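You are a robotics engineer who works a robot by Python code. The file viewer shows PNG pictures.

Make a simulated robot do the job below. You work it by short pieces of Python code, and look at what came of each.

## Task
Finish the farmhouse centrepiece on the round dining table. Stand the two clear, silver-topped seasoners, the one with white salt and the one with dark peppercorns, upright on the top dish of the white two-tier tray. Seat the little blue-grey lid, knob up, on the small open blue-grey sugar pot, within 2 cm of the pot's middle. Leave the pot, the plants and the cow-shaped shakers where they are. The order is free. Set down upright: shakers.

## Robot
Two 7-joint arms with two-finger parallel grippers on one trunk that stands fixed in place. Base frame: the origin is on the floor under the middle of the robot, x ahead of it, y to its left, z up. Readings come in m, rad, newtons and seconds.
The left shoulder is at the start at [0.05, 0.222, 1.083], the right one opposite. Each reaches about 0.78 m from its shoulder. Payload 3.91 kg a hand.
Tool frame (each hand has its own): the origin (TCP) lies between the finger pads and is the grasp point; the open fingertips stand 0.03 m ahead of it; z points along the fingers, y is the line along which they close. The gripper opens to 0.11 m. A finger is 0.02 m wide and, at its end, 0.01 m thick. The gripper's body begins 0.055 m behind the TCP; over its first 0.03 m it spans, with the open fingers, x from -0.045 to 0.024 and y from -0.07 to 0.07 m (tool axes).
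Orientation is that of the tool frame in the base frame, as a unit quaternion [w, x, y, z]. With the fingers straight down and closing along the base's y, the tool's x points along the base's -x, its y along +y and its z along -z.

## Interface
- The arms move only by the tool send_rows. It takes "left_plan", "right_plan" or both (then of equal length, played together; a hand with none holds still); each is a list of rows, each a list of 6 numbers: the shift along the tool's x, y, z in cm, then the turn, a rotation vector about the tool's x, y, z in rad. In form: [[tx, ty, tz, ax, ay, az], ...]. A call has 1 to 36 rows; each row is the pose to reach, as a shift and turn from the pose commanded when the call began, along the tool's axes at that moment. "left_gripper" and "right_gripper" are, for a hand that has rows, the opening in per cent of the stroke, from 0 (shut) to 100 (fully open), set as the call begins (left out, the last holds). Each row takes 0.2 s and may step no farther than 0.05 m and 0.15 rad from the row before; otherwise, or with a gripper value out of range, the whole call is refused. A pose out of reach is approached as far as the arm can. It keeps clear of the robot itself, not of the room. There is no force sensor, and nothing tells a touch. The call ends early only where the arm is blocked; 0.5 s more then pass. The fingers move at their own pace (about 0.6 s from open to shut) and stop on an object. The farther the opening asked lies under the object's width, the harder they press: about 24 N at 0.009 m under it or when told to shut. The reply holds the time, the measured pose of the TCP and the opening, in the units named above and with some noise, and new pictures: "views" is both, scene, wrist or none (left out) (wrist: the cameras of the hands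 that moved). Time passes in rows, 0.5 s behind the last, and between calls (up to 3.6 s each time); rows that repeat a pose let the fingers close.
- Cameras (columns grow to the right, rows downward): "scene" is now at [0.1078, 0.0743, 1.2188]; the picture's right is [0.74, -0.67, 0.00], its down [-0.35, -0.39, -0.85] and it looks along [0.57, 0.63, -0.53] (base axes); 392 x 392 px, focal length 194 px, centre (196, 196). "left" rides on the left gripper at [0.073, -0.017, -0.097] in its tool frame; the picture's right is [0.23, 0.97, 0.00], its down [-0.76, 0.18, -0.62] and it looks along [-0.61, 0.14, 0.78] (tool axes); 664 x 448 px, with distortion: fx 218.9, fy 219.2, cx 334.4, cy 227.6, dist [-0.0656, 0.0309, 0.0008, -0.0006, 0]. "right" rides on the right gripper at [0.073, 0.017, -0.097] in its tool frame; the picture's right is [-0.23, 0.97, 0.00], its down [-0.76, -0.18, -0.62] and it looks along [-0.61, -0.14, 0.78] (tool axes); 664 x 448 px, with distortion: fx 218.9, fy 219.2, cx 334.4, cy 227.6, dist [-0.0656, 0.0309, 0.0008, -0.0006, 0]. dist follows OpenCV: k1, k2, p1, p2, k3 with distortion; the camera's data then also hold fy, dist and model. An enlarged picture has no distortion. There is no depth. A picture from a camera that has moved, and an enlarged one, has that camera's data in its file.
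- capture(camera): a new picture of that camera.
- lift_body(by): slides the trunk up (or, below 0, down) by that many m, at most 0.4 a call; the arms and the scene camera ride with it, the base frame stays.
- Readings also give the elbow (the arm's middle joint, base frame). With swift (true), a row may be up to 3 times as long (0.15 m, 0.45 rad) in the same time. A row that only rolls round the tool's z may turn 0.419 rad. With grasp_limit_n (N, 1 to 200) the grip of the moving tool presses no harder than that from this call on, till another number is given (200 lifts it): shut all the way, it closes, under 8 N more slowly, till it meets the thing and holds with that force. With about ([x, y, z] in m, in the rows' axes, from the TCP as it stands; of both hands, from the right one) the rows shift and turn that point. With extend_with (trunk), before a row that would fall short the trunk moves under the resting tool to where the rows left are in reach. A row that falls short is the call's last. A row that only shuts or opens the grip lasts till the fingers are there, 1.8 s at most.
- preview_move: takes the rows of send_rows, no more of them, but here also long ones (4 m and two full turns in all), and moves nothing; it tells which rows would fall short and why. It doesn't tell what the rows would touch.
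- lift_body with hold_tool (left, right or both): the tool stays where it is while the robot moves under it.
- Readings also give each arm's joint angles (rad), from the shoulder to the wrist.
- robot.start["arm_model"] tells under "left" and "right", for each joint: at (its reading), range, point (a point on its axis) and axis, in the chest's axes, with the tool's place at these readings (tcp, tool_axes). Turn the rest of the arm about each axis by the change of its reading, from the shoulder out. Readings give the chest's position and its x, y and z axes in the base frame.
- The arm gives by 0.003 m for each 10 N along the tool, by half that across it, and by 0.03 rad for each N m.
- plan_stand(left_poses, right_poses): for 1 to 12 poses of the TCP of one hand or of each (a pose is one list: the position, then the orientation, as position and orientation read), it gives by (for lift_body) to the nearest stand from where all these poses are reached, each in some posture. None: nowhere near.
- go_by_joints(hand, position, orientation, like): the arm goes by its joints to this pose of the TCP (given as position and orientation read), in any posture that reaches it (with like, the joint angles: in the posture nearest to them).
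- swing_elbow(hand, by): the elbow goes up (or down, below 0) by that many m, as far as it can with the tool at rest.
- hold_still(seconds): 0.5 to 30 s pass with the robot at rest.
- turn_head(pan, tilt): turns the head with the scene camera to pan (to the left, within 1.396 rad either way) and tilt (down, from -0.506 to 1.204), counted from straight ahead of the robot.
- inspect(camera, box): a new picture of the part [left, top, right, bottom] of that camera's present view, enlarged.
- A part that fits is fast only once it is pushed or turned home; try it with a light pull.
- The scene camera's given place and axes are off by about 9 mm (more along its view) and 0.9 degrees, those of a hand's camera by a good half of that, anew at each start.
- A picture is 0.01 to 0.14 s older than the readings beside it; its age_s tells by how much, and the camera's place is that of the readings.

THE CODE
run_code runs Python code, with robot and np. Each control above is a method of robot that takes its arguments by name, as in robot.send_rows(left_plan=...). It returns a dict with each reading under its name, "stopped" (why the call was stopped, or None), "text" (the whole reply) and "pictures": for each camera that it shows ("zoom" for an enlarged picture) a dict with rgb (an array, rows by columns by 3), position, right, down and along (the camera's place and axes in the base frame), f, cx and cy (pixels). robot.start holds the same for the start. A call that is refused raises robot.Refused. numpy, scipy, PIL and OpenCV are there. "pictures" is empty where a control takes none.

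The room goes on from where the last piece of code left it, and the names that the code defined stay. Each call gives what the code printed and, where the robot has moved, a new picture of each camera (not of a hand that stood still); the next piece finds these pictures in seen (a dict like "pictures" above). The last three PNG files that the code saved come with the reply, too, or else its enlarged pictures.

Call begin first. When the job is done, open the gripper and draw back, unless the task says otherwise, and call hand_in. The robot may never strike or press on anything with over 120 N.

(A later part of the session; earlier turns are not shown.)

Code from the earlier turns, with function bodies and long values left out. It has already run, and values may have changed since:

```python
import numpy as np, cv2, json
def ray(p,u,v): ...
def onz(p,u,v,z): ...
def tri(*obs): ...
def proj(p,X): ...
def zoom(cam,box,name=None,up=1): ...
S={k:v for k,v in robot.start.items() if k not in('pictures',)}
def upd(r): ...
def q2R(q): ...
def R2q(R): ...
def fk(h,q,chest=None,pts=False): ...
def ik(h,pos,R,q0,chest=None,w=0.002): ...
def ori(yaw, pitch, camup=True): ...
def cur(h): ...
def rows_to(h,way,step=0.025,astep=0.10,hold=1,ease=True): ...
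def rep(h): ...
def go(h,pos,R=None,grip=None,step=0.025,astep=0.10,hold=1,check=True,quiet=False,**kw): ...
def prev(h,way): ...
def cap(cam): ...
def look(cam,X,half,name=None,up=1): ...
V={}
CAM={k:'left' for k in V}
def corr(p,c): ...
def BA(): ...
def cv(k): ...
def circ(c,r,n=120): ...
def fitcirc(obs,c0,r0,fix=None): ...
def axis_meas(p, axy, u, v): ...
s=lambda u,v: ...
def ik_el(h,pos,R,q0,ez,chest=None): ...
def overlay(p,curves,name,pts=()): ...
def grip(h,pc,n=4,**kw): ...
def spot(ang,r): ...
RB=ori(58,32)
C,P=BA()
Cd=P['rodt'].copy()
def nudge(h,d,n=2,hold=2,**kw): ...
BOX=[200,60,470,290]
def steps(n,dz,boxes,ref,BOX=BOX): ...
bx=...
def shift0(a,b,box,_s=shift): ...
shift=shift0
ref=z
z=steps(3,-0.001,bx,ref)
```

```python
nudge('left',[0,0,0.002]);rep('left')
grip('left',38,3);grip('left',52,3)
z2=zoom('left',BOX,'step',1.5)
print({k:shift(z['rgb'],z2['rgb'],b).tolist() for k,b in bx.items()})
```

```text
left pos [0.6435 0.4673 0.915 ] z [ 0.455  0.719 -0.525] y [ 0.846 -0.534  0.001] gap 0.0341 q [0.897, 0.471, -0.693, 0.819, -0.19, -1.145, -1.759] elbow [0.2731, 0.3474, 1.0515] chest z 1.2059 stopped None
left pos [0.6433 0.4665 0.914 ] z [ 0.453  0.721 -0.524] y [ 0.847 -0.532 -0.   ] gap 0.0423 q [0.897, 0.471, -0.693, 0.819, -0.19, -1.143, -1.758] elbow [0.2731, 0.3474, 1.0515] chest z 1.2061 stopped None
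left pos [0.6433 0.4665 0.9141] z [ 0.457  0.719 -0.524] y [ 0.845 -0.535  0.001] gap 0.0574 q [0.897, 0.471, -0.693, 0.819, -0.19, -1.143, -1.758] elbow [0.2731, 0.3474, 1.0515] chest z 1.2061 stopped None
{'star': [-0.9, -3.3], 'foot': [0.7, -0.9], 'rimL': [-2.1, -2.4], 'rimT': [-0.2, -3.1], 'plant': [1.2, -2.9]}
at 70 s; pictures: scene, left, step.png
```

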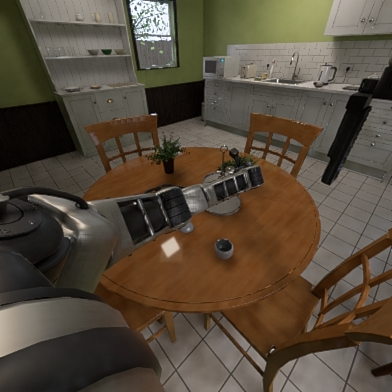

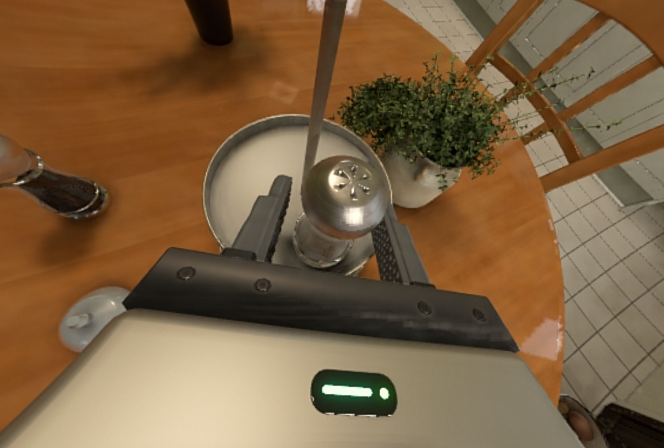

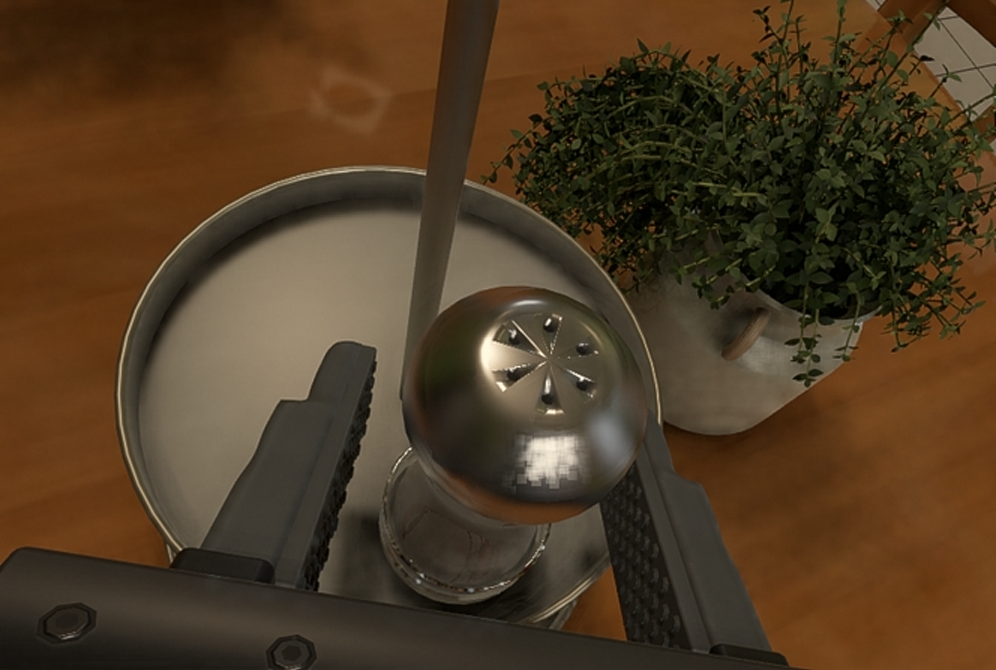

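```python
p,R=cur('left')
go('left',p-0.08*RB[:,2]+[0,0,.005],RB,step=0.01)
upd(robot.hold_still(seconds=0.6))
V['o']=zoom('left',[200,20,520,270],'vo',1.5);V['o']['tool']=cur('left');CAM['o']='left'
Rp=ori(45,32);pep=np.r_[P['pep'][:2],.8065];Gp=pep-0.009*Rp[:,2]
prev('left',[([0.46,0.45,0.99],Rp),(Gp-0.05*Rp[:,2]+[0,0,.08],Rp),(Gp,Rp)])
go('left',np.array([0.46,0.45,0.99]),Rp,step=0.025)
go('left',Gp-0.05*Rp[:,2]+[0,0,.08],Rp,grip=75,step=0.02)
upd(robot.hold_still(seconds=0.6));rep('left')
V['p']=look('left',pep+[0,0,.02],110,'vp',1.5);CAM['p']='left'
```

```text
left pos [0.6072 0.4096 0.9609] z [ 0.448  0.717 -0.534] y [ 0.848 -0.529  0.   ] gap 0.0574 q [0.805, 0.532, -0.674, 1.258, -0.164, -1.491, -1.794] elbow [0.2515, 0.364, 1.0367] chest z 1.2061 stopped None
every row is in reach
left pos [0.4611 0.448  0.989 ] z [ 0.604  0.596 -0.529] y [ 0.702 -0.712  0.   ] gap 0.0574 q [0.246, 1.124, -0.415, 2.056, 0.126, -1.464, -1.733] elbow [0.1022, 0.4869, 1.0742] chest z 1.2028 stopped None
left pos [0.4039 0.5996 0.919 ] z [ 0.596  0.598 -0.536] y [ 0.709 -0.705  0.002] gap 0.0822 q [-0.344, 1.616, -0.342, 1.775, 0.084, -0.829, -1.124] elbow [0.0723, 0.5205, 1.2053] chest z 1.2035 stopped None
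left pos [0.4039 0.5993 0.9191] z [ 0.595  0.599 -0.536] y [ 0.71  -0.705  0.001] gap 0.0822 q [-0.344, 1.616, -0.34, 1.777, 0.086, -0.833, -1.126] elbow [0.0723, 0.5205, 1.2053] chest z 1.2035 stopped None
at 78 s; pictures: scene, left, vo.png, vp.png
```

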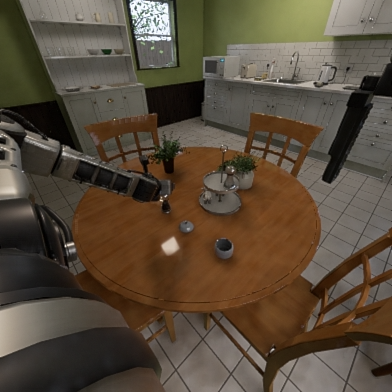

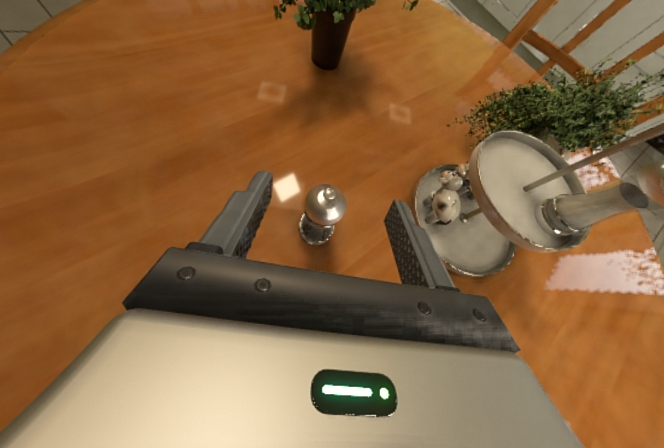

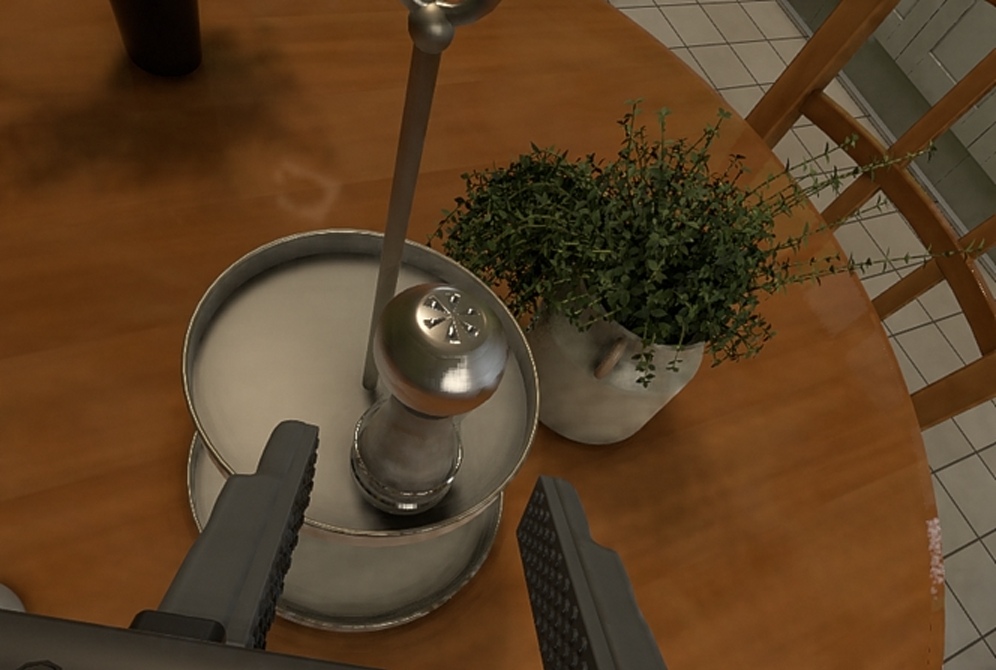

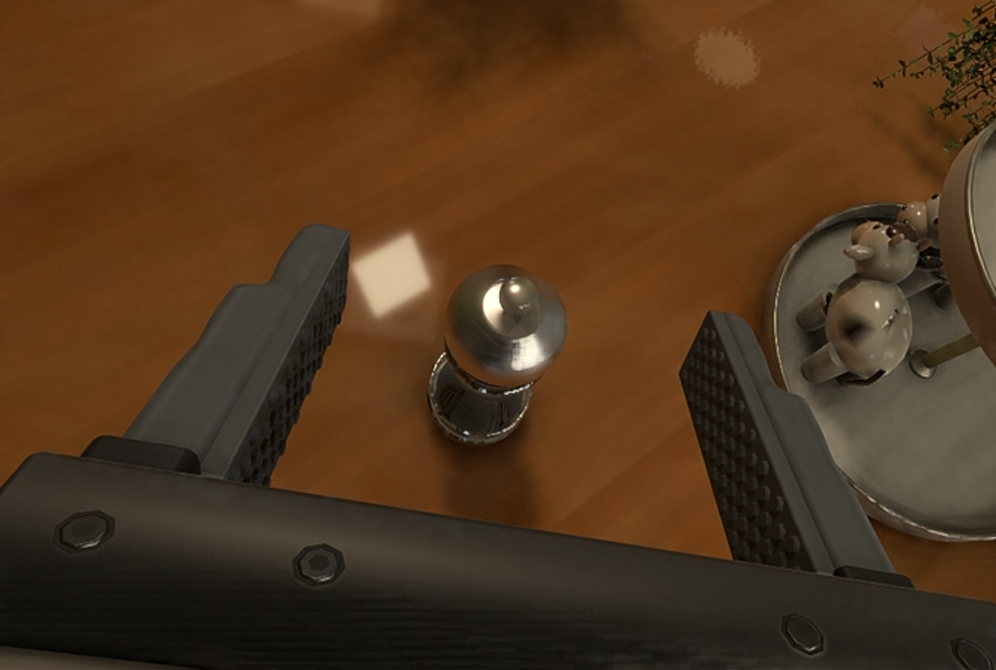

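```python
print(onz(cv('p'),519,296,P['pep'][2]),P['pep'])
print('salt now',onz(cv('o'),451,316,P['salt'][2]+0.104))
pep=np.r_[(onz(cv('p'),519,296,P['pep'][2])[:2]+P['pep'][:2])/2,.8055];Gp=pep-0.009*Rp[:,2]
go('left',Gp-0.02*Rp[:,2]+[0,0,.015],Rp,step=0.012)
go('left',Gp,Rp,step=0.006)
upd(robot.hold_still(seconds=0.6));rep('left');print(Gp)
V['q']=zoom('left',[200,60,470,290],'vq',1.5);V['q']['tool']=cur('left');CAM['q']='left'
overlay(cv('q'),[circ([*pep[:2],z],r) for z,r in((0.841,.0205),(0.776,.022),(0.758,.0215),(P['pep'][2],.005))],'o1')
```

```text
[0.4403 0.6295 0.8653] [0.4406 0.6312 0.8653]
salt now [0.647  0.4712 0.9536]
left pos [0.4241 0.6124 0.8336] z [ 0.598  0.602 -0.529] y [ 0.709 -0.705  0.001] gap 0.0822 q [-0.072, 1.161, -0.403, 1.452, -0.093, -0.726, -1.44] elbow [0.0578, 0.4924, 1.0745] chest z 1.2035 stopped None
left pos [0.4351 0.6265 0.8114] z [ 0.603  0.598 -0.529] y [ 0.704 -0.71  -0.   ] gap 0.0822 q [0.024, 1.073, -0.442, 1.29, -0.133, -0.628, -1.485] elbow [0.0702, 0.4811, 1.0537] chest z 1.2035 stopped None
left pos [0.4351 0.6265 0.8117] z [ 0.603  0.598 -0.529] y [ 0.704 -0.71  -0.   ] gap 0.0822 q [0.024, 1.075, -0.442, 1.292, -0.131, -0.628, -1.485] elbow [0.0702, 0.4811, 1.0537] chest z 1.2035 stopped None
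[0.4351 0.6249 0.8103]
at 83 s; pictures: scene, left, vq.png, o1.png
```

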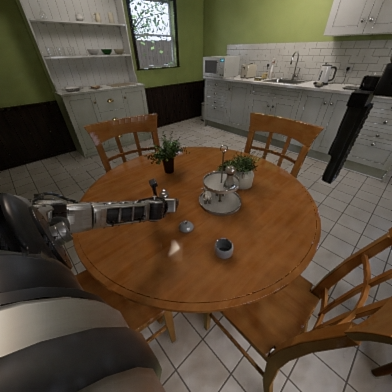

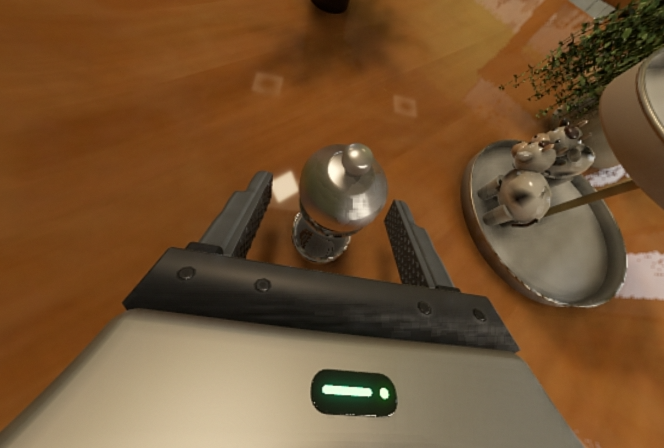

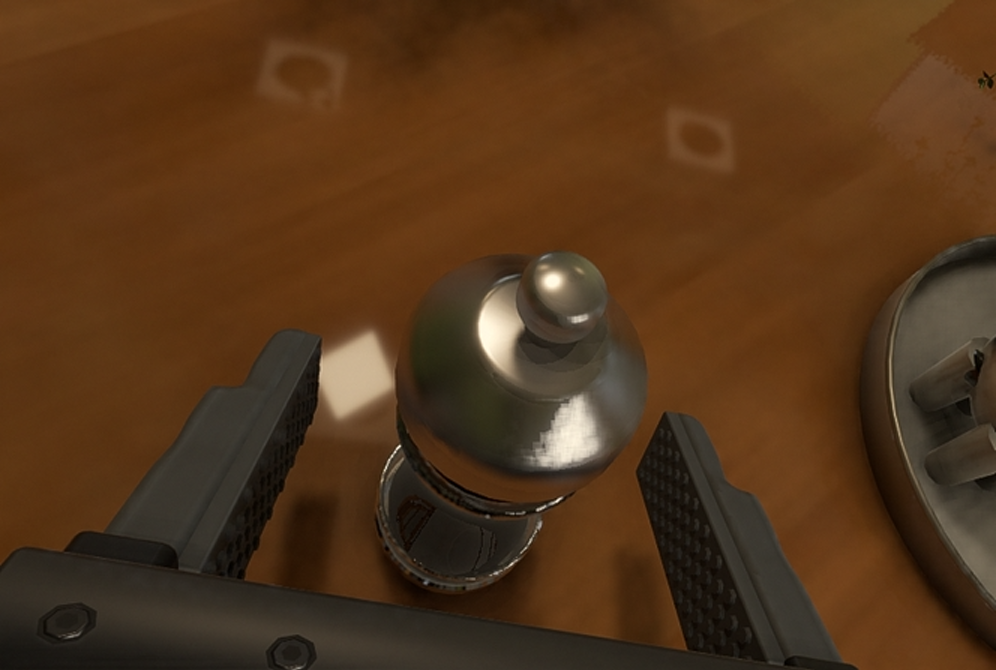

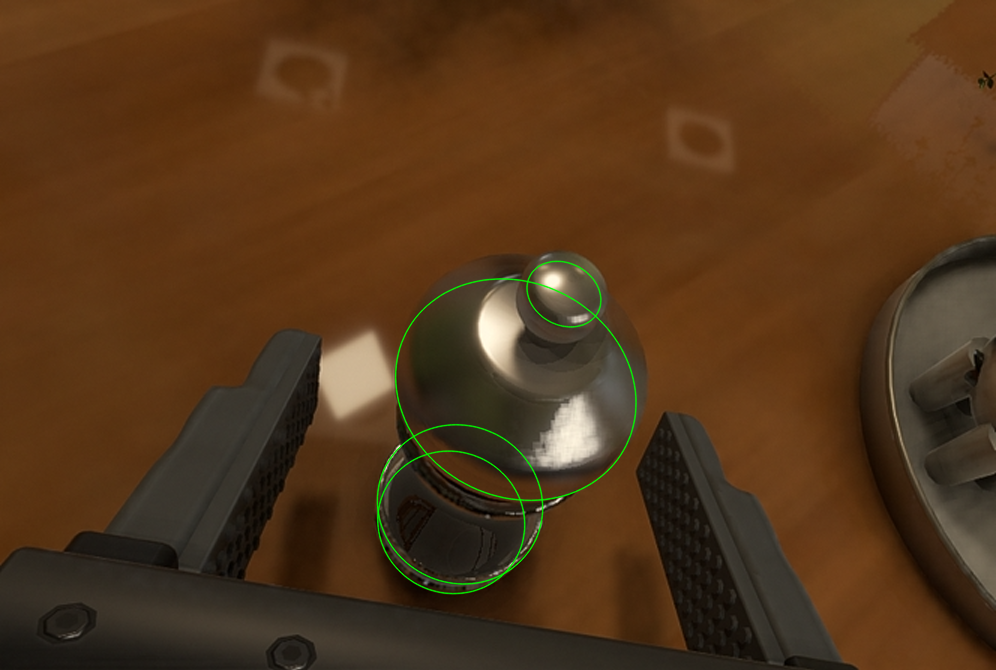

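```python
nudge('left',[0.0003,-0.001,-0.0015]);rep('left')
grip('left',50,3)
grip('left',0,8,grasp_limit_n=16)
z1=zoom('left',BOX,'g1',1.5);GP2=cur('left')
p,R=cur('left')
go('left',p+[0,0,.03],Rp,step=0.008)
go('left',p+[0,0,.16],Rp,step=0.02)
upd(robot.hold_still(seconds=0.6));rep('left')
z2=zoom('left',BOX,'g2',1.5)
bp={'knob':(515,255,612,345),'foot':(400,550,530,595)}
print({k:shift(z1['rgb'],z2['rgb'],b).tolist() for k,b in bp.items()})
```

```text
left pos [0.4356 0.6235 0.81  ] z [ 0.604  0.596 -0.529] y [ 0.702 -0.712  0.   ] gap 0.0822 q [0.026, 1.068, -0.442, 1.29, -0.138, -0.628, -1.482] elbow [0.0718, 0.481, 1.0535] chest z 1.2035 stopped None
left pos [0.4355 0.6237 0.8101] z [ 0.604  0.596 -0.529] y [ 0.702 -0.712  0.   ] gap 0.0552 q [0.026, 1.068, -0.442, 1.29, -0.138, -0.628, -1.482] elbow [0.0718, 0.481, 1.0535] chest z 1.2035 stopped None
left pos [0.4355 0.6236 0.81  ] z [ 0.603  0.598 -0.528] y [ 0.705 -0.71   0.   ] gap 0.0355 q [0.026, 1.068, -0.442, 1.288, -0.138, -0.628, -1.482] elbow [0.0718, 0.481, 1.0535] chest z 1.2035 stopped None
left pos [0.4345 0.6249 0.8393] z [ 0.599  0.602 -0.528] y [ 0.709 -0.705  0.002] gap 0.0399 q [-0.003, 1.159, -0.429, 1.393, -0.047, -0.691, -1.492] elbow [0.0671, 0.495, 1.0791] chest z 1.2036 stopped None
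left pos [0.4363 0.6213 0.9708] z [ 0.601  0.599 -0.53 ] y [ 0.705 -0.709 -0.003] gap 0.0396 q [-0.159, 1.634, -0.346, 1.703, 0.304, -0.78, -1.391] elbow [0.0703, 0.5209, 1.212] chest z 1.2037 stopped None
left pos [0.4363 0.6213 0.9704] z [ 0.601  0.599 -0.53 ] y [ 0.705 -0.709 -0.003] gap 0.0396 q [-0.159, 1.632, -0.346, 1.703, 0.302, -0.78, -1.391] elbow [0.0696, 0.5217, 1.2105] chest z 1.2037 stopped None
{'knob': [30.0, 28.8], 'foot': [-17.6, 30.0]}
at 93 s; pictures: scene, left, g1.png, g2.png
```

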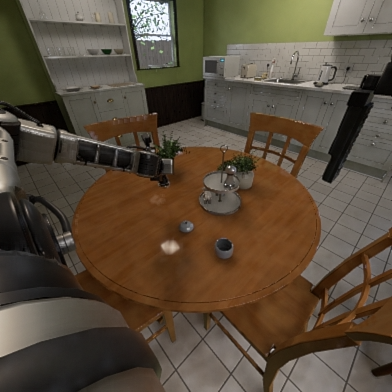

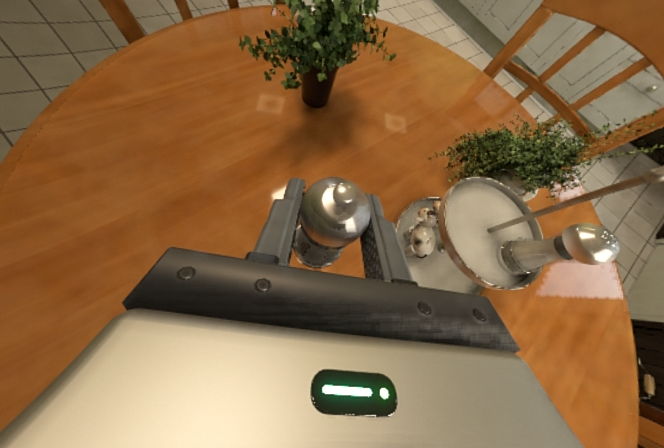

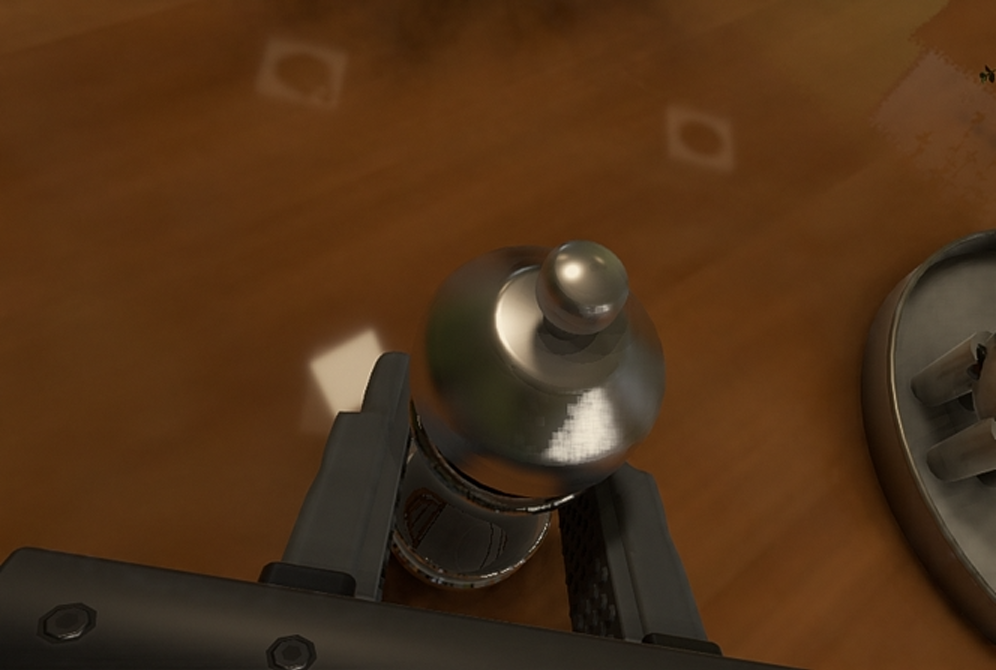

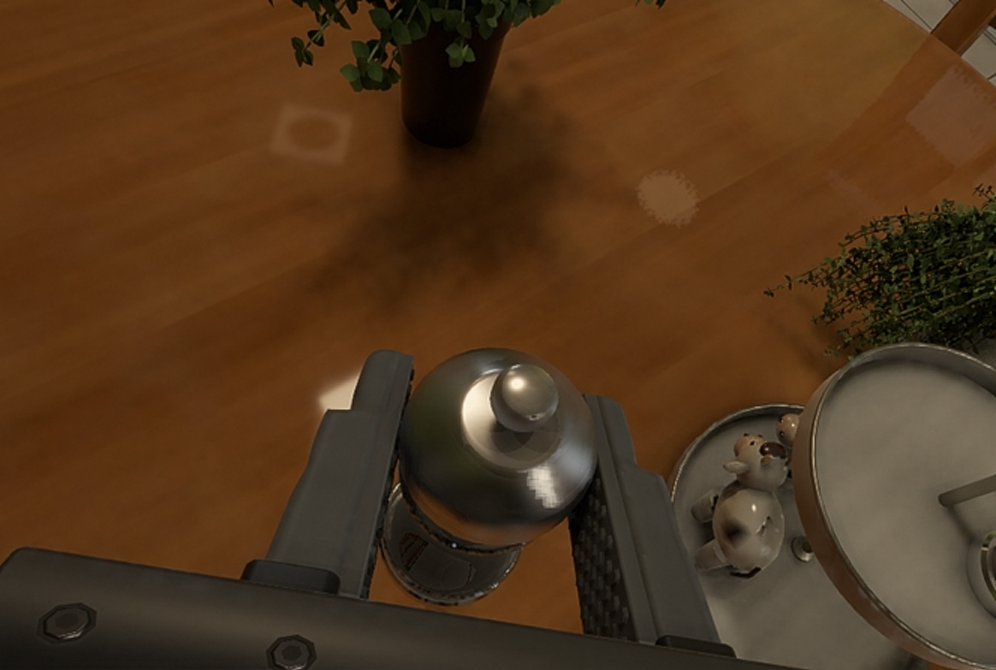

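```python
def sphere(p,c,dpx,R):
    o,d=ray(p,*c);o1,d1=ray(p,c[0]-dpx/2,c[1]);o2,d2=ray(p,c[0]+dpx/2,c[1])
    a=np.arccos(d1@d2)/2;return o+d*R/np.sin(a)
a1,a2=corr(z1,C['left']),corr(z2,C['left'])
p2,R2=cur('left')
for nm,c1,w1,c2,w2,R in (('knob',(583,287),91,(524.5,398),67,.0062),('head',(538,372),253,(498,447),198,.0215),('base',(470,515),160,(453,540),139,.022)):
    X1=sphere(a1,c1,w1,R);X2=sphere(a2,c2,w2,R)
    print(nm,X1-GP2[0],X2-p2,'tool',GP2[1].T@(X1-GP2[0]),R2.T@(X2-p2))
print(S['text'])
```

```text
knob [0.0099 0.007  0.05  ] [0.0086 0.0058 0.0186] tool [ 0.0487  0.002  -0.0162] [ 0.0211  0.0019 -0.0012]
head [0.01   0.007  0.0261] [ 0.0081  0.0056 -0.0045] tool [ 0.0286  0.0021 -0.0036] [0.0013 0.0017 0.0106]
base [ 0.0067  0.003  -0.0448] [ 0.0047  0.0026 -0.0722] tool [-0.0345  0.0026  0.0295] [-0.0585  0.0016  0.0426]
time: 92.7
left_position: [0.4363, 0.6213, 0.9704]
left_orientation: [-0.186, 0.809, 0.333, 0.448]
left_finger_gap: 0.0396
left_joint angles: [-0.159, 1.632, -0.346, 1.703, 0.302, -0.78, -1.391]
left_elbow: [0.0696, 0.5217, 1.2105]
right_position: [0.337, 0.0577, 1.2282]
right_orientation: [0.0, 0.0, 1.0, 0.0]
right_finger_gap: 0.1098
right_joint angles: [1.997, 0.052, -1.318, 1.513, -1.145, 1.847, -1.566]
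right_elbow: [0.3191, -0.2158, 1.3293]
trunk travel left (down, up): [-0.445, 0.037]
chest position: [-0.0002, 0.0008, 1.2037]
chest axes: [[1.0, 0.0, -0.0001], [0.0, 1.0, -0.0002], [0.0001, 0.0002, 1.0]]
head pan, tilt: [0.834, 0.649]
at 93 s; pictures: none, as the robot has not moved
```

```python
bp={'knob':(488,362,562,436),'head':(400,345,600,545),'foot':(395,560,520,608)}
upd(robot.hold_still(seconds=2.0));rep('left')
z3=zoom('left',BOX,'g3',1.5)
print({k:shift(z2['rgb'],z3['rgb'],b).tolist() for k,b in bp.items()})
p,R=cur('left')
look('scene',p+[0,0,-.03],22,'s1',2);
look('right',p+[0,0,-.03],45,'r1',1.5);
```

```text
left pos [0.4363 0.6213 0.9703] z [ 0.598  0.601 -0.53 ] y [ 0.707 -0.707 -0.004] gap 0.0396 q [-0.159, 1.632, -0.346, 1.703, 0.302, -0.78, -1.391] elbow [0.0696, 0.5217, 1.2105] chest z 1.2037 stopped None
{'knob': [0.0, 0.0], 'head': [0.0, -0.0], 'foot': [-0.0, -0.0]}
Traceback (most recent call last):
  File "code34", line 8, in <module>
    look('right',p+[0,0,-.03],45,'r1',1.5);
    ~~~~^^^^^^^^^^^^^^^^^^^^^^^^^^^^^^^^^^
  File "code5", line 35, in look
    z=zoom(cam,box,name,up);z['tool']=cur(cam) if cam!='scene' else None
  File "code2", line 28, in zoom
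    r=robot.inspect(camera=cam,box=[int(b) for b in box]);p=r['pictures']['zoom']
Refused: 705 is not a number from 0 to 664
at 95 s; pictures: scene, g3.png, s1.png
```

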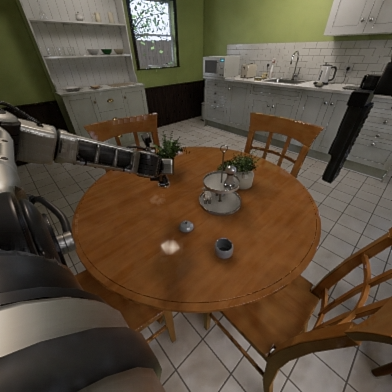

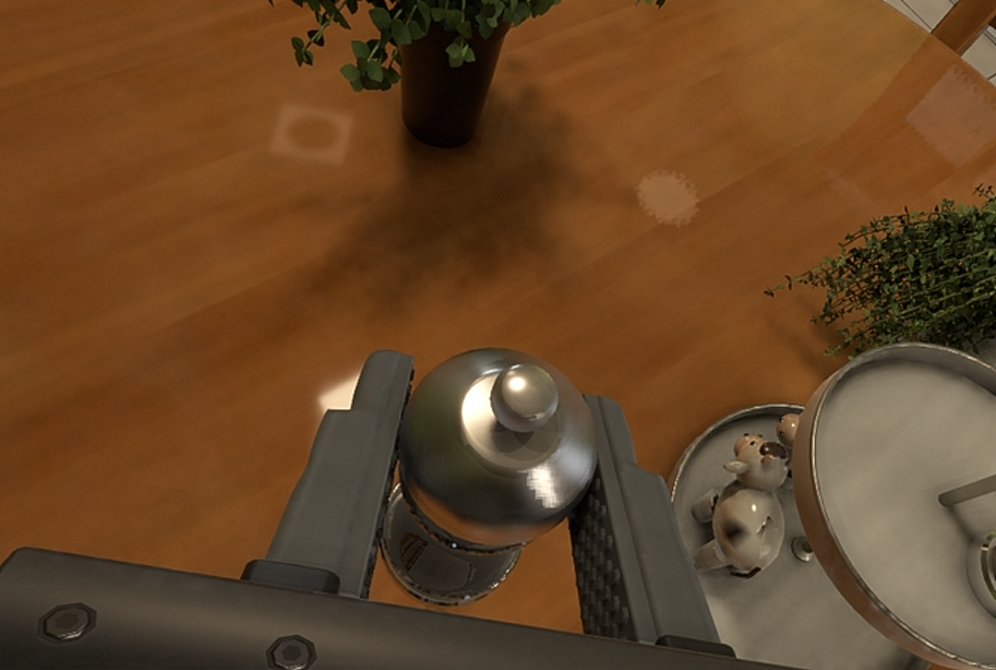

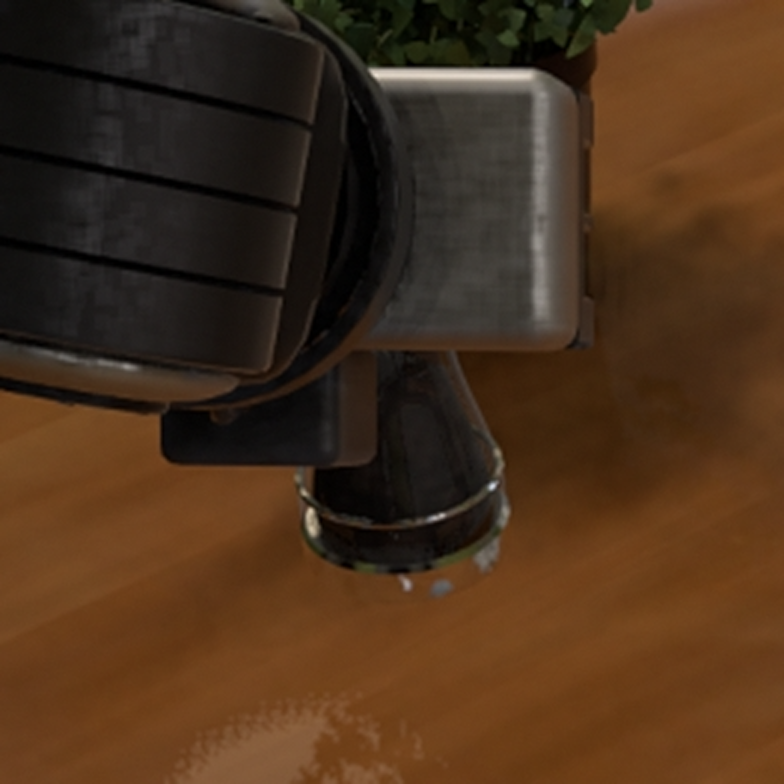

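```python
def clear(ang,yaw,r=0.041):
    A=spot(ang,r);f=np.array([np.cos(np.radians(yaw)),np.sin(np.radians(yaw))]);l=np.array([-f[1],f[0]])
    for nm,X in (('rod',Cd[:2]),('salt',np.array([.647,.4712]))): print(ang,yaw,nm,'along %.3f lateral %.3f'%((X-A)@f,(X-A)@l))
    R=ori(yaw,32);T=np.r_[A-0.0095*f,0.944]
    for ez in (1.08,1.15,1.2):
        q,e=ik_el('left',T,R,[0.3,1.3,-.5,1.2,1,-.8,-2.2],ez);print('  ',q.round(2),round(e,4),fk('left',q,pts=True)[2][3])
    return T,R
for ang,yaw in((140,-10),(145,-3),(150,5)):
    T,R=clear(ang,yaw)
    prev('left',[([0.48,0.58,1.0],ori(20,32)),(T-0.07*R[:,2]*[1,1,0]+[0,0,.045],R),(T+[0,0,.04],R),(T,R)])
```

```text
140 -10 rod along 0.036 lateral -0.021
140 -10 salt along 0.041 lateral -0.061
   [ 0.74  0.95 -0.54  0.84 -1.37  0.66 -0.89] 0.0 [0.1843 0.4592 1.0809]
   [ 1.23  1.09 -1.65  0.84 -0.37  0.43 -1.27] 0.0 [0.1964 0.4772 1.1502]
   [ 1.62  0.97 -2.52  0.84  0.65  0.47 -1.81] 0.0 [0.2275 0.4625 1.1965]
left hand would fall short: row 3, 4 (row 3: joint 1 at its end (1 is at the shoulder); short by 0.02 m and 0.0 rad; another posture of the arm reaches the last pose; with extend_with the robot looks for a place from which the rows are in reach)
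145 -3 rod along 0.035 lateral -0.022
145 -3 salt along 0.035 lateral -0.062
   [ 1.38  1.16 -1.89  1.14  1.48 -0.06 -2.95] 0.0213 [0.1827 0.488  1.1714]
   [ 1.47  1.14 -2.03  1.14  1.54 -0.02 -2.95] 0.021 [0.1877 0.4865 1.1808]
   [ 1.63  1.05 -2.39  1.    0.61  0.23 -1.83] 0.0 [0.2115 0.4736 1.1993]
left hand would fall short: row 4 (row 4: joint 1 at its end (1 is at the shoulder); short by 0.042 m and 0.0 rad; another posture of the arm reaches the last pose; with extend_with the robot looks for a place from which the rows are in reach)
150 5 rod along 0.034 lateral -0.024
150 5 salt along 0.028 lateral -0.064
   [ 0.87  1.13 -1.06  1.14  1.2  -0.31 -2.95] 0.0024 [0.1654 0.4843 1.1184]
   [ 1.16  1.16 -1.52  1.13  1.34 -0.19 -2.89] 0.0 [0.1759 0.4878 1.1494]
   [ 1.57  1.11 -2.2   1.13  0.42 -0.02 -1.68] 0.0002 [0.1976 0.4818 1.1921]
every row is in reach
at 95 s; pictures: scene
```

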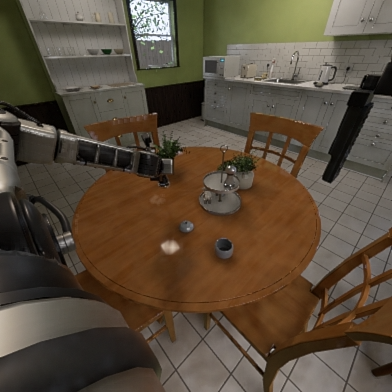

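```python
for cz in (1.10,1.04):
  for ang,yaw in((140,-5),(143,3),(150,8)):
    A=spot(ang,.041);R=ori(yaw,32);f=np.array([np.cos(np.radians(yaw)),np.sin(np.radians(yaw))]);T=np.r_[A-0.0095*f,0.944]
    for ez in (cz-0.06,cz,cz+0.05):
        q,e=ik_el('left',T,R,[0.3,1.5,-.5,1.2,1,-.6,-2.3],ez,chest=[0,0,cz]);print(cz,ang,yaw,q.round(2),round(e,4),fk('left',q,[0,0,cz],pts=True)[2][3])
```

```text
1.1 140 -5 [ 1.79  1.24 -2.1   1.29  1.51 -0.25 -2.95] 0.0293 [0.1618 0.4983 1.115 ]
1.1 140 -5 [ 1.87  1.23 -2.22  1.29  1.55 -0.22 -2.95] 0.0291 [0.1642 0.4967 1.1232]
1.1 140 -5 [ 1.93  1.21 -2.31  1.29  1.59 -0.19 -2.95] 0.0291 [0.1663 0.4952 1.1298]
1.1 143 3 [ 1.43  1.26 -1.57  1.26  1.4  -0.42 -2.95] 0.0062 [0.1593 0.4992 1.0843]
1.1 143 3 [ 1.71  1.24 -1.97  1.25  1.53 -0.32 -2.95] 0.0051 [0.1643 0.4976 1.1085]
1.1 143 3 [ 1.93  1.19 -2.29  1.25  1.65 -0.23 -2.95] 0.0053 [0.1706 0.4933 1.1306]
1.1 150 8 [ 0.95  1.2  -0.89  1.3   1.11 -0.61 -2.86] 0.0 [0.156  0.4944 1.0398]
1.1 150 8 [ 1.6   1.26 -1.81  1.3   1.24 -0.4  -2.68] 0.0 [0.1609 0.499  1.0991]
1.1 150 8 [ 2.06  1.14 -2.5   1.3   1.32 -0.2  -2.48] 0.0 [0.176  0.488  1.1491]
1.04 140 -5 [ 1.93  1.27 -2.07  1.32  1.51 -0.41 -2.95] 0.0322 [0.1525 0.5008 1.0685]
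1.04 140 -5 [ 2.02  1.25 -2.19  1.32  1.54 -0.38 -2.95] 0.0321 [0.1535 0.4995 1.0768]
1.04 140 -5 [ 2.08  1.23 -2.29  1.32  1.57 -0.35 -2.95] 0.032 [0.1546 0.4981 1.0836]
1.04 143 3 [ 1.57  1.28 -1.57  1.29  1.4  -0.56 -2.95] 0.0085 [0.1557 0.5011 1.0404]
1.04 143 3 [ 1.83  1.26 -1.91  1.28  1.5  -0.49 -2.95] 0.0074 [0.1566 0.5    1.0609]
1.04 143 3 [ 2.03  1.23 -2.2   1.28  1.6  -0.41 -2.95] 0.0073 [0.1587 0.497  1.0802]
1.04 150 8 [ 0.96  1.17 -0.68  1.32  1.09 -0.82 -2.95] 0.0 [0.1635 0.4914 0.9799]
1.04 150 8 [ 1.56  1.28 -1.54  1.32  1.29 -0.6  -2.82] 0.0 [0.1558 0.5011 1.0392]
1.04 150 8 [ 2.1   1.21 -2.3   1.32  1.46 -0.42 -2.74] 0.0 [0.1594 0.4953 1.089 ]
at 95 s; pictures: none, as the robot has not moved
```

```python
upd(robot.swing_elbow(hand='left',by=-0.08));rep('left')
def tgt(ang,yaw,r=.041):
    A=spot(ang,r);R=ori(yaw,32);f=np.array([np.cos(np.radians(yaw)),np.sin(np.radians(yaw)),0]);return np.r_[A,0.944]-0.0095*f,R,f
def prevfine(h,way):
    rows=rows_to(h,way,0.03,0.1,0,False);r=robot.preview_move(**{h+'_plan':rows});print(len(rows),r['text'])
for ang,yaw in((140,-10),(143,-5),(147,0)):
    T,R,f=tgt(ang,yaw)
    prevfine('left',[([0.48,0.58,1.0],ori(20,32)),(T-0.06*f+[0,0,.04],R),(T+[0,0,.035],R),(T,R),(T-0.08*R[:,2],R)])
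z4=zoom('left',BOX,'g3',1.5)
print({k:shift(z2['rgb'],z4['rgb'],b).tolist() for k,b in bp.items()})
```

```text
left pos [0.4363 0.6218 0.9706] z [ 0.598  0.601 -0.53 ] y [ 0.707 -0.707 -0.004] gap 0.0396 q [0.38, 1.611, -0.833, 1.712, 0.33, -0.796, -1.466] elbow [0.0631, 0.5201, 1.1969] chest z 1.1937 stopped None
19 left hand would fall short: row 14, 15, 16, 17 (row 14: joint 1 at its end (1 is at the shoulder); short by 0.013 m and 0.0 rad; another posture of the arm reaches the last pose; with extend_with the robot looks for a place from which the rows are in reach)
18 left hand would fall short: row 14, 15 (row 14: joint 1 at its end (1 is at the shoulder); short by 0.018 m and 0.0 rad; another posture of the arm reaches the last pose; with extend_with the robot looks for a place from which the rows are in reach)
17 left hand would fall short: row 13, 14 (row 13: joint 1 at its end (1 is at the shoulder); short by 0.006 m and 0.0 rad; another posture of the arm reaches the last pose; with extend_with the robot looks for a place from which the rows are in reach)
{'knob': [-0.0, -0.3], 'head': [0.0, -0.2], 'foot': [-0.1, -0.1]}
at 97 s; pictures: scene, g3.png
```

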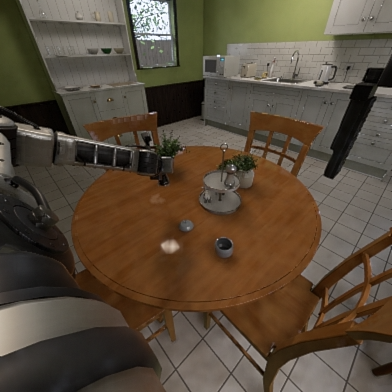

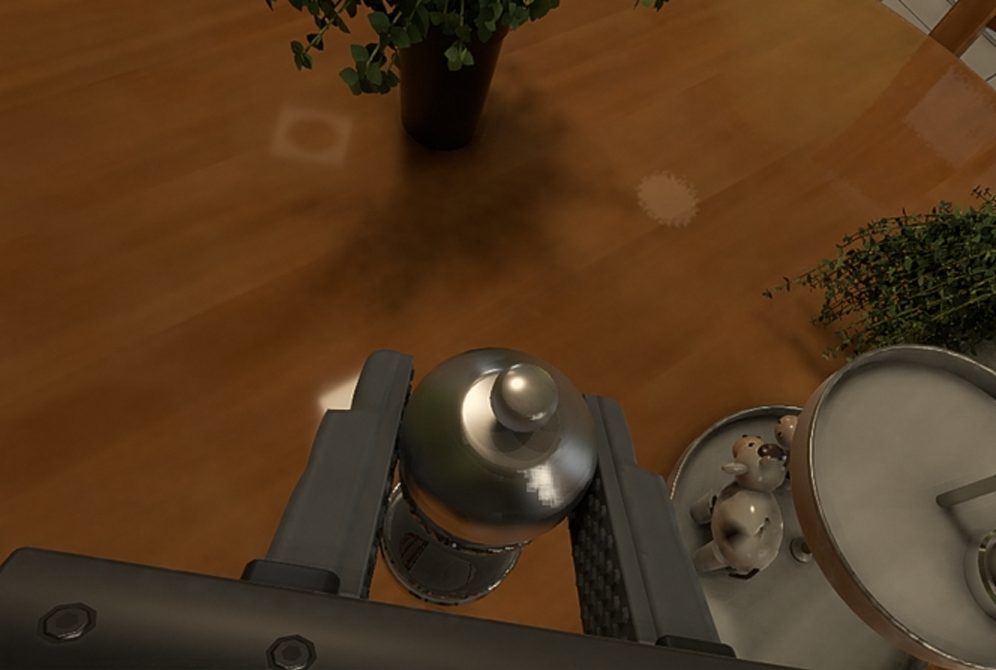

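```python
T,R,f=tgt(140,-10)
def prevfine(h,way,st=0.03,ast=0.1):
    rows=rows_to(h,way,st,ast,0,False);r=robot.preview_move(**{h+'_plan':rows});return len(rows),r['text'][:150]
for zz in (0.89,0.91,0.93,0.95,0.97):
    for xy in ((0.44,0.62),(0.49,0.62)):
        print(zz,xy,prevfine('left',[([*xy,zz],Rp),([*xy,zz],R),([*xy,0.99],R),(T-0.06*f+[0,0,.04],R),(T+[0,0,.035],R),(T,R),(T-0.08*R[:,2],R)]))
```

```text
0.89 (0.44, 0.62) (30, 'every row is in reach')
0.89 (0.49, 0.62) (30, 'every row is in reach')
0.91 (0.44, 0.62) (29, 'left hand would fall short: row 24, 25, 26, 27 (row 24: joint 1 at its end (1 is at the shoulder); short by 0.016 m and 0.0 rad; another posture of th')
0.91 (0.49, 0.62) (28, 'every row is in reach')
0.93 (0.44, 0.62) (27, 'every row is in reach')
0.93 (0.49, 0.62) (27, 'every row is in reach')
0.95 (0.44, 0.62) (26, 'every row is in reach')
0.95 (0.49, 0.62) (26, 'left hand would fall short: row 21, 22, 23, 24 (row 21: joint 1 at its end (1 is at the shoulder); short by 0.015 m and 0.0 rad; another posture of th')
0.97 (0.44, 0.62) (25, 'every row is in reach')
0.97 (0.49, 0.62) (25, 'left hand would fall short: row 20, 21, 22, 23 (row 20: joint 1 at its end (1 is at the shoulder); short by 0.015 m and 0.0 rad; another posture of th')
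at 97 s; pictures: scene
```

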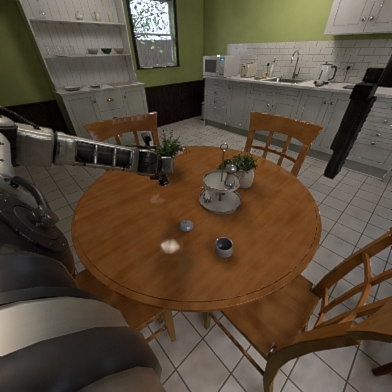

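```python
go('left',np.array([.49,.62,.89]),Rp,step=0.015)
go('left',np.array([.49,.62,.89]),R,astep=0.06)
z4=zoom('left',BOX,'g3',1.5)
print({k:shift(z2['rgb'],z4['rgb'],b).tolist() for k,b in bp.items()})
print(prevfine('left',[([.49,.62,0.99],R),(T-0.06*f+[0,0,.04],R),(T+[0,0,.035],R),(T,R),(T-0.08*R[:,2],R)]))
```

```text
left pos [0.4909 0.6217 0.8911] z [ 0.601  0.599 -0.53 ] y [ 0.705 -0.709 -0.003] gap 0.0396 q [0.459, 1.25, -0.819, 1.377, 0.188, -0.759, -1.604] elbow [0.1111, 0.5016, 1.1025] chest z 1.1917 stopped None
left pos [0.4889 0.6175 0.8891] z [ 0.833 -0.146 -0.533] y [-0.171 -0.985  0.004] gap 0.0396 q [0.99, 1.321, -1.63, 0.887, 0.127, 0.583, -1.763] elbow [0.1272, 0.5045, 1.1419] chest z 1.1917 stopped None
{'knob': [-11.4, 10.0], 'head': [-5.1, 4.1], 'foot': [1.1, -0.6]}
(16, 'every row is in reach')
at 104 s; pictures: scene, left, g3.png
```

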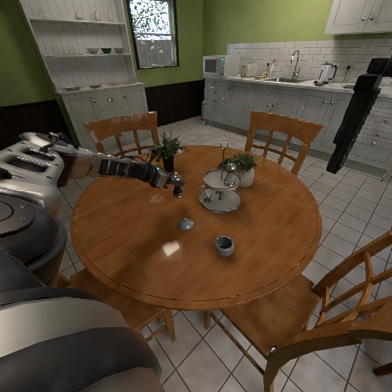

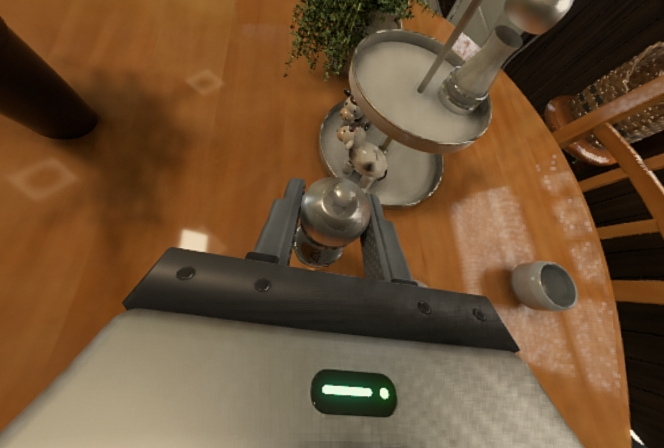

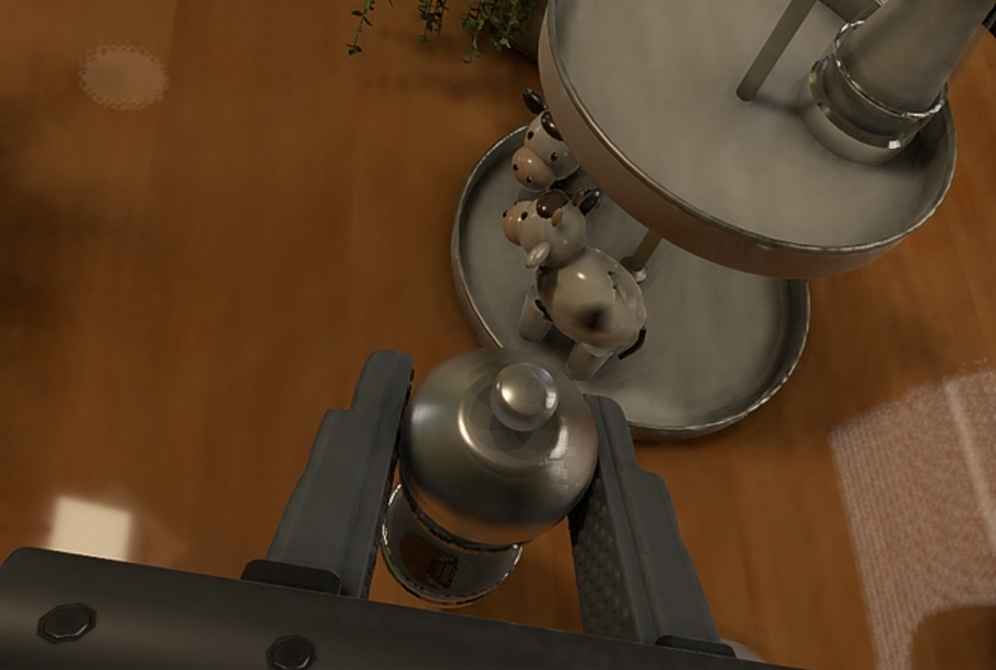

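```python
RA=R;TA=T
go('left',np.array([.49,.615,0.99]),RA,step=0.018)
go('left',TA-0.05*f+[0,0,.042],RA,step=0.015)
upd(robot.hold_still(seconds=0.6));rep('left')
V['r']=zoom('left',BOX,'vr',1.5);V['r']['tool']=cur('left');CAM['r']='left'
A=np.r_[spot(140,.041),Cd[2]]
overlay(cv('r'),[circ(Cd,.072),circ(Cd+[0,0,.011],.0753),circ(A,.022),np.array([Cd,Cd+[0,0,.13]])],'o1',[Cd])
```

```text
left pos [0.4914 0.6162 0.9899] z [ 0.837 -0.15  -0.526] y [-0.176 -0.984  0.   ] gap 0.0396 q [1.276, 1.503, -1.63, 1.119, -0.382, 0.572, -1.304] elbow [0.0903, 0.5154, 1.1802] chest z 1.1917 stopped None
left pos [0.5561 0.5471 0.9875] z [ 0.834 -0.148 -0.532] y [-0.176 -0.984 -0.002] gap 0.0396 q [1.36, 1.354, -1.676, 1.189, -0.667, 0.405, -0.981] elbow [0.1336, 0.5099, 1.1708] chest z 1.1917 stopped None
left pos [0.5558 0.5472 0.9875] z [ 0.834 -0.148 -0.532] y [-0.176 -0.984 -0.002] gap 0.0396 q [1.358, 1.354, -1.676, 1.189, -0.667, 0.405, -0.983] elbow [0.1336, 0.5099, 1.1708] chest z 1.1917 stopped None
at 109 s; pictures: scene, left, vr.png, o1.png
```

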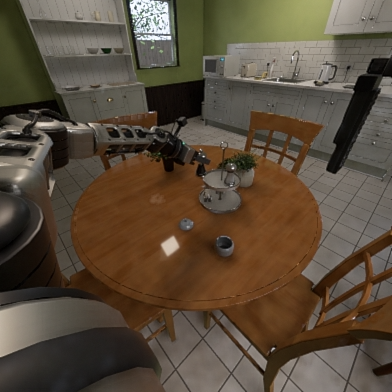

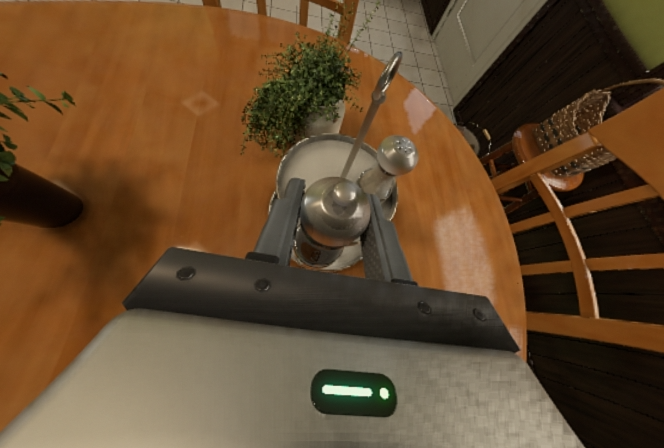

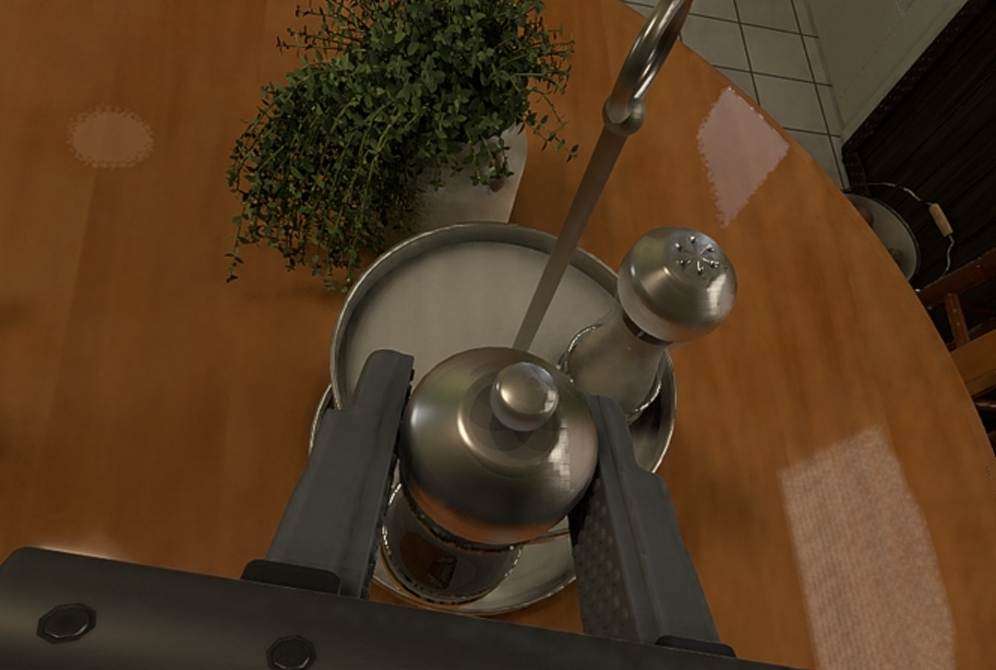

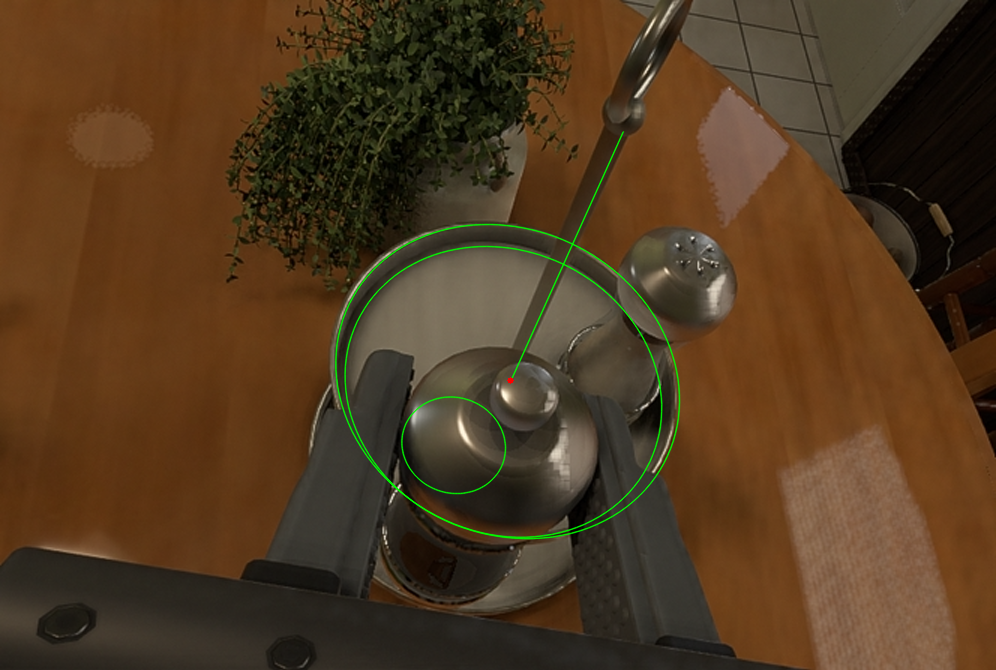

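```python
TA2=TA+[0,0.0015,0]
go('left',TA2+[0,0,.036],RA,step=0.008)
go('left',TA2+[0,0,.008],RA,step=0.005)
upd(robot.hold_still(seconds=0.6));rep('left');print(TA2)
V['s']=zoom('left',BOX,'vs',1.5);V['s']['tool']=cur('left');CAM['s']='left'
overlay(cv('s'),[circ(Cd,.072),circ(Cd+[0,0,.011],.0753),circ(A,.022),np.array([Cd,Cd+[0,0,.13]])],'o1',[Cd])
look('right',A+[0,0,.04],42,'r1',1.5);look('scene',A+[0,0,.04],24,'s1',2.2);
```

```text
left pos [0.609  0.5403 0.9789] z [ 0.838 -0.147 -0.526] y [-0.171 -0.985  0.003] gap 0.0396 q [1.325, 1.155, -1.621, 0.934, -0.627, 0.457, -1.023] elbow [0.1839, 0.4843, 1.1578] chest z 1.1917 stopped None
left pos [0.6095 0.5433 0.9508] z [ 0.835 -0.147 -0.53 ] y [-0.176 -0.984 -0.004] gap 0.0396 q [1.223, 1.112, -1.546, 0.859, -0.555, 0.468, -1.138] elbow [0.191, 0.4817, 1.1429] chest z 1.1917 stopped None
left pos [0.6095 0.5431 0.9507] z [ 0.834 -0.149 -0.531] y [-0.177 -0.984 -0.002] gap 0.0396 q [1.223, 1.112, -1.546, 0.859, -0.555, 0.468, -1.138] elbow [0.191, 0.4817, 1.1429] chest z 1.1917 stopped None
[0.608  0.5414 0.944 ]
at 114 s; pictures: scene, left, o1.png, r1.png, s1.png
```

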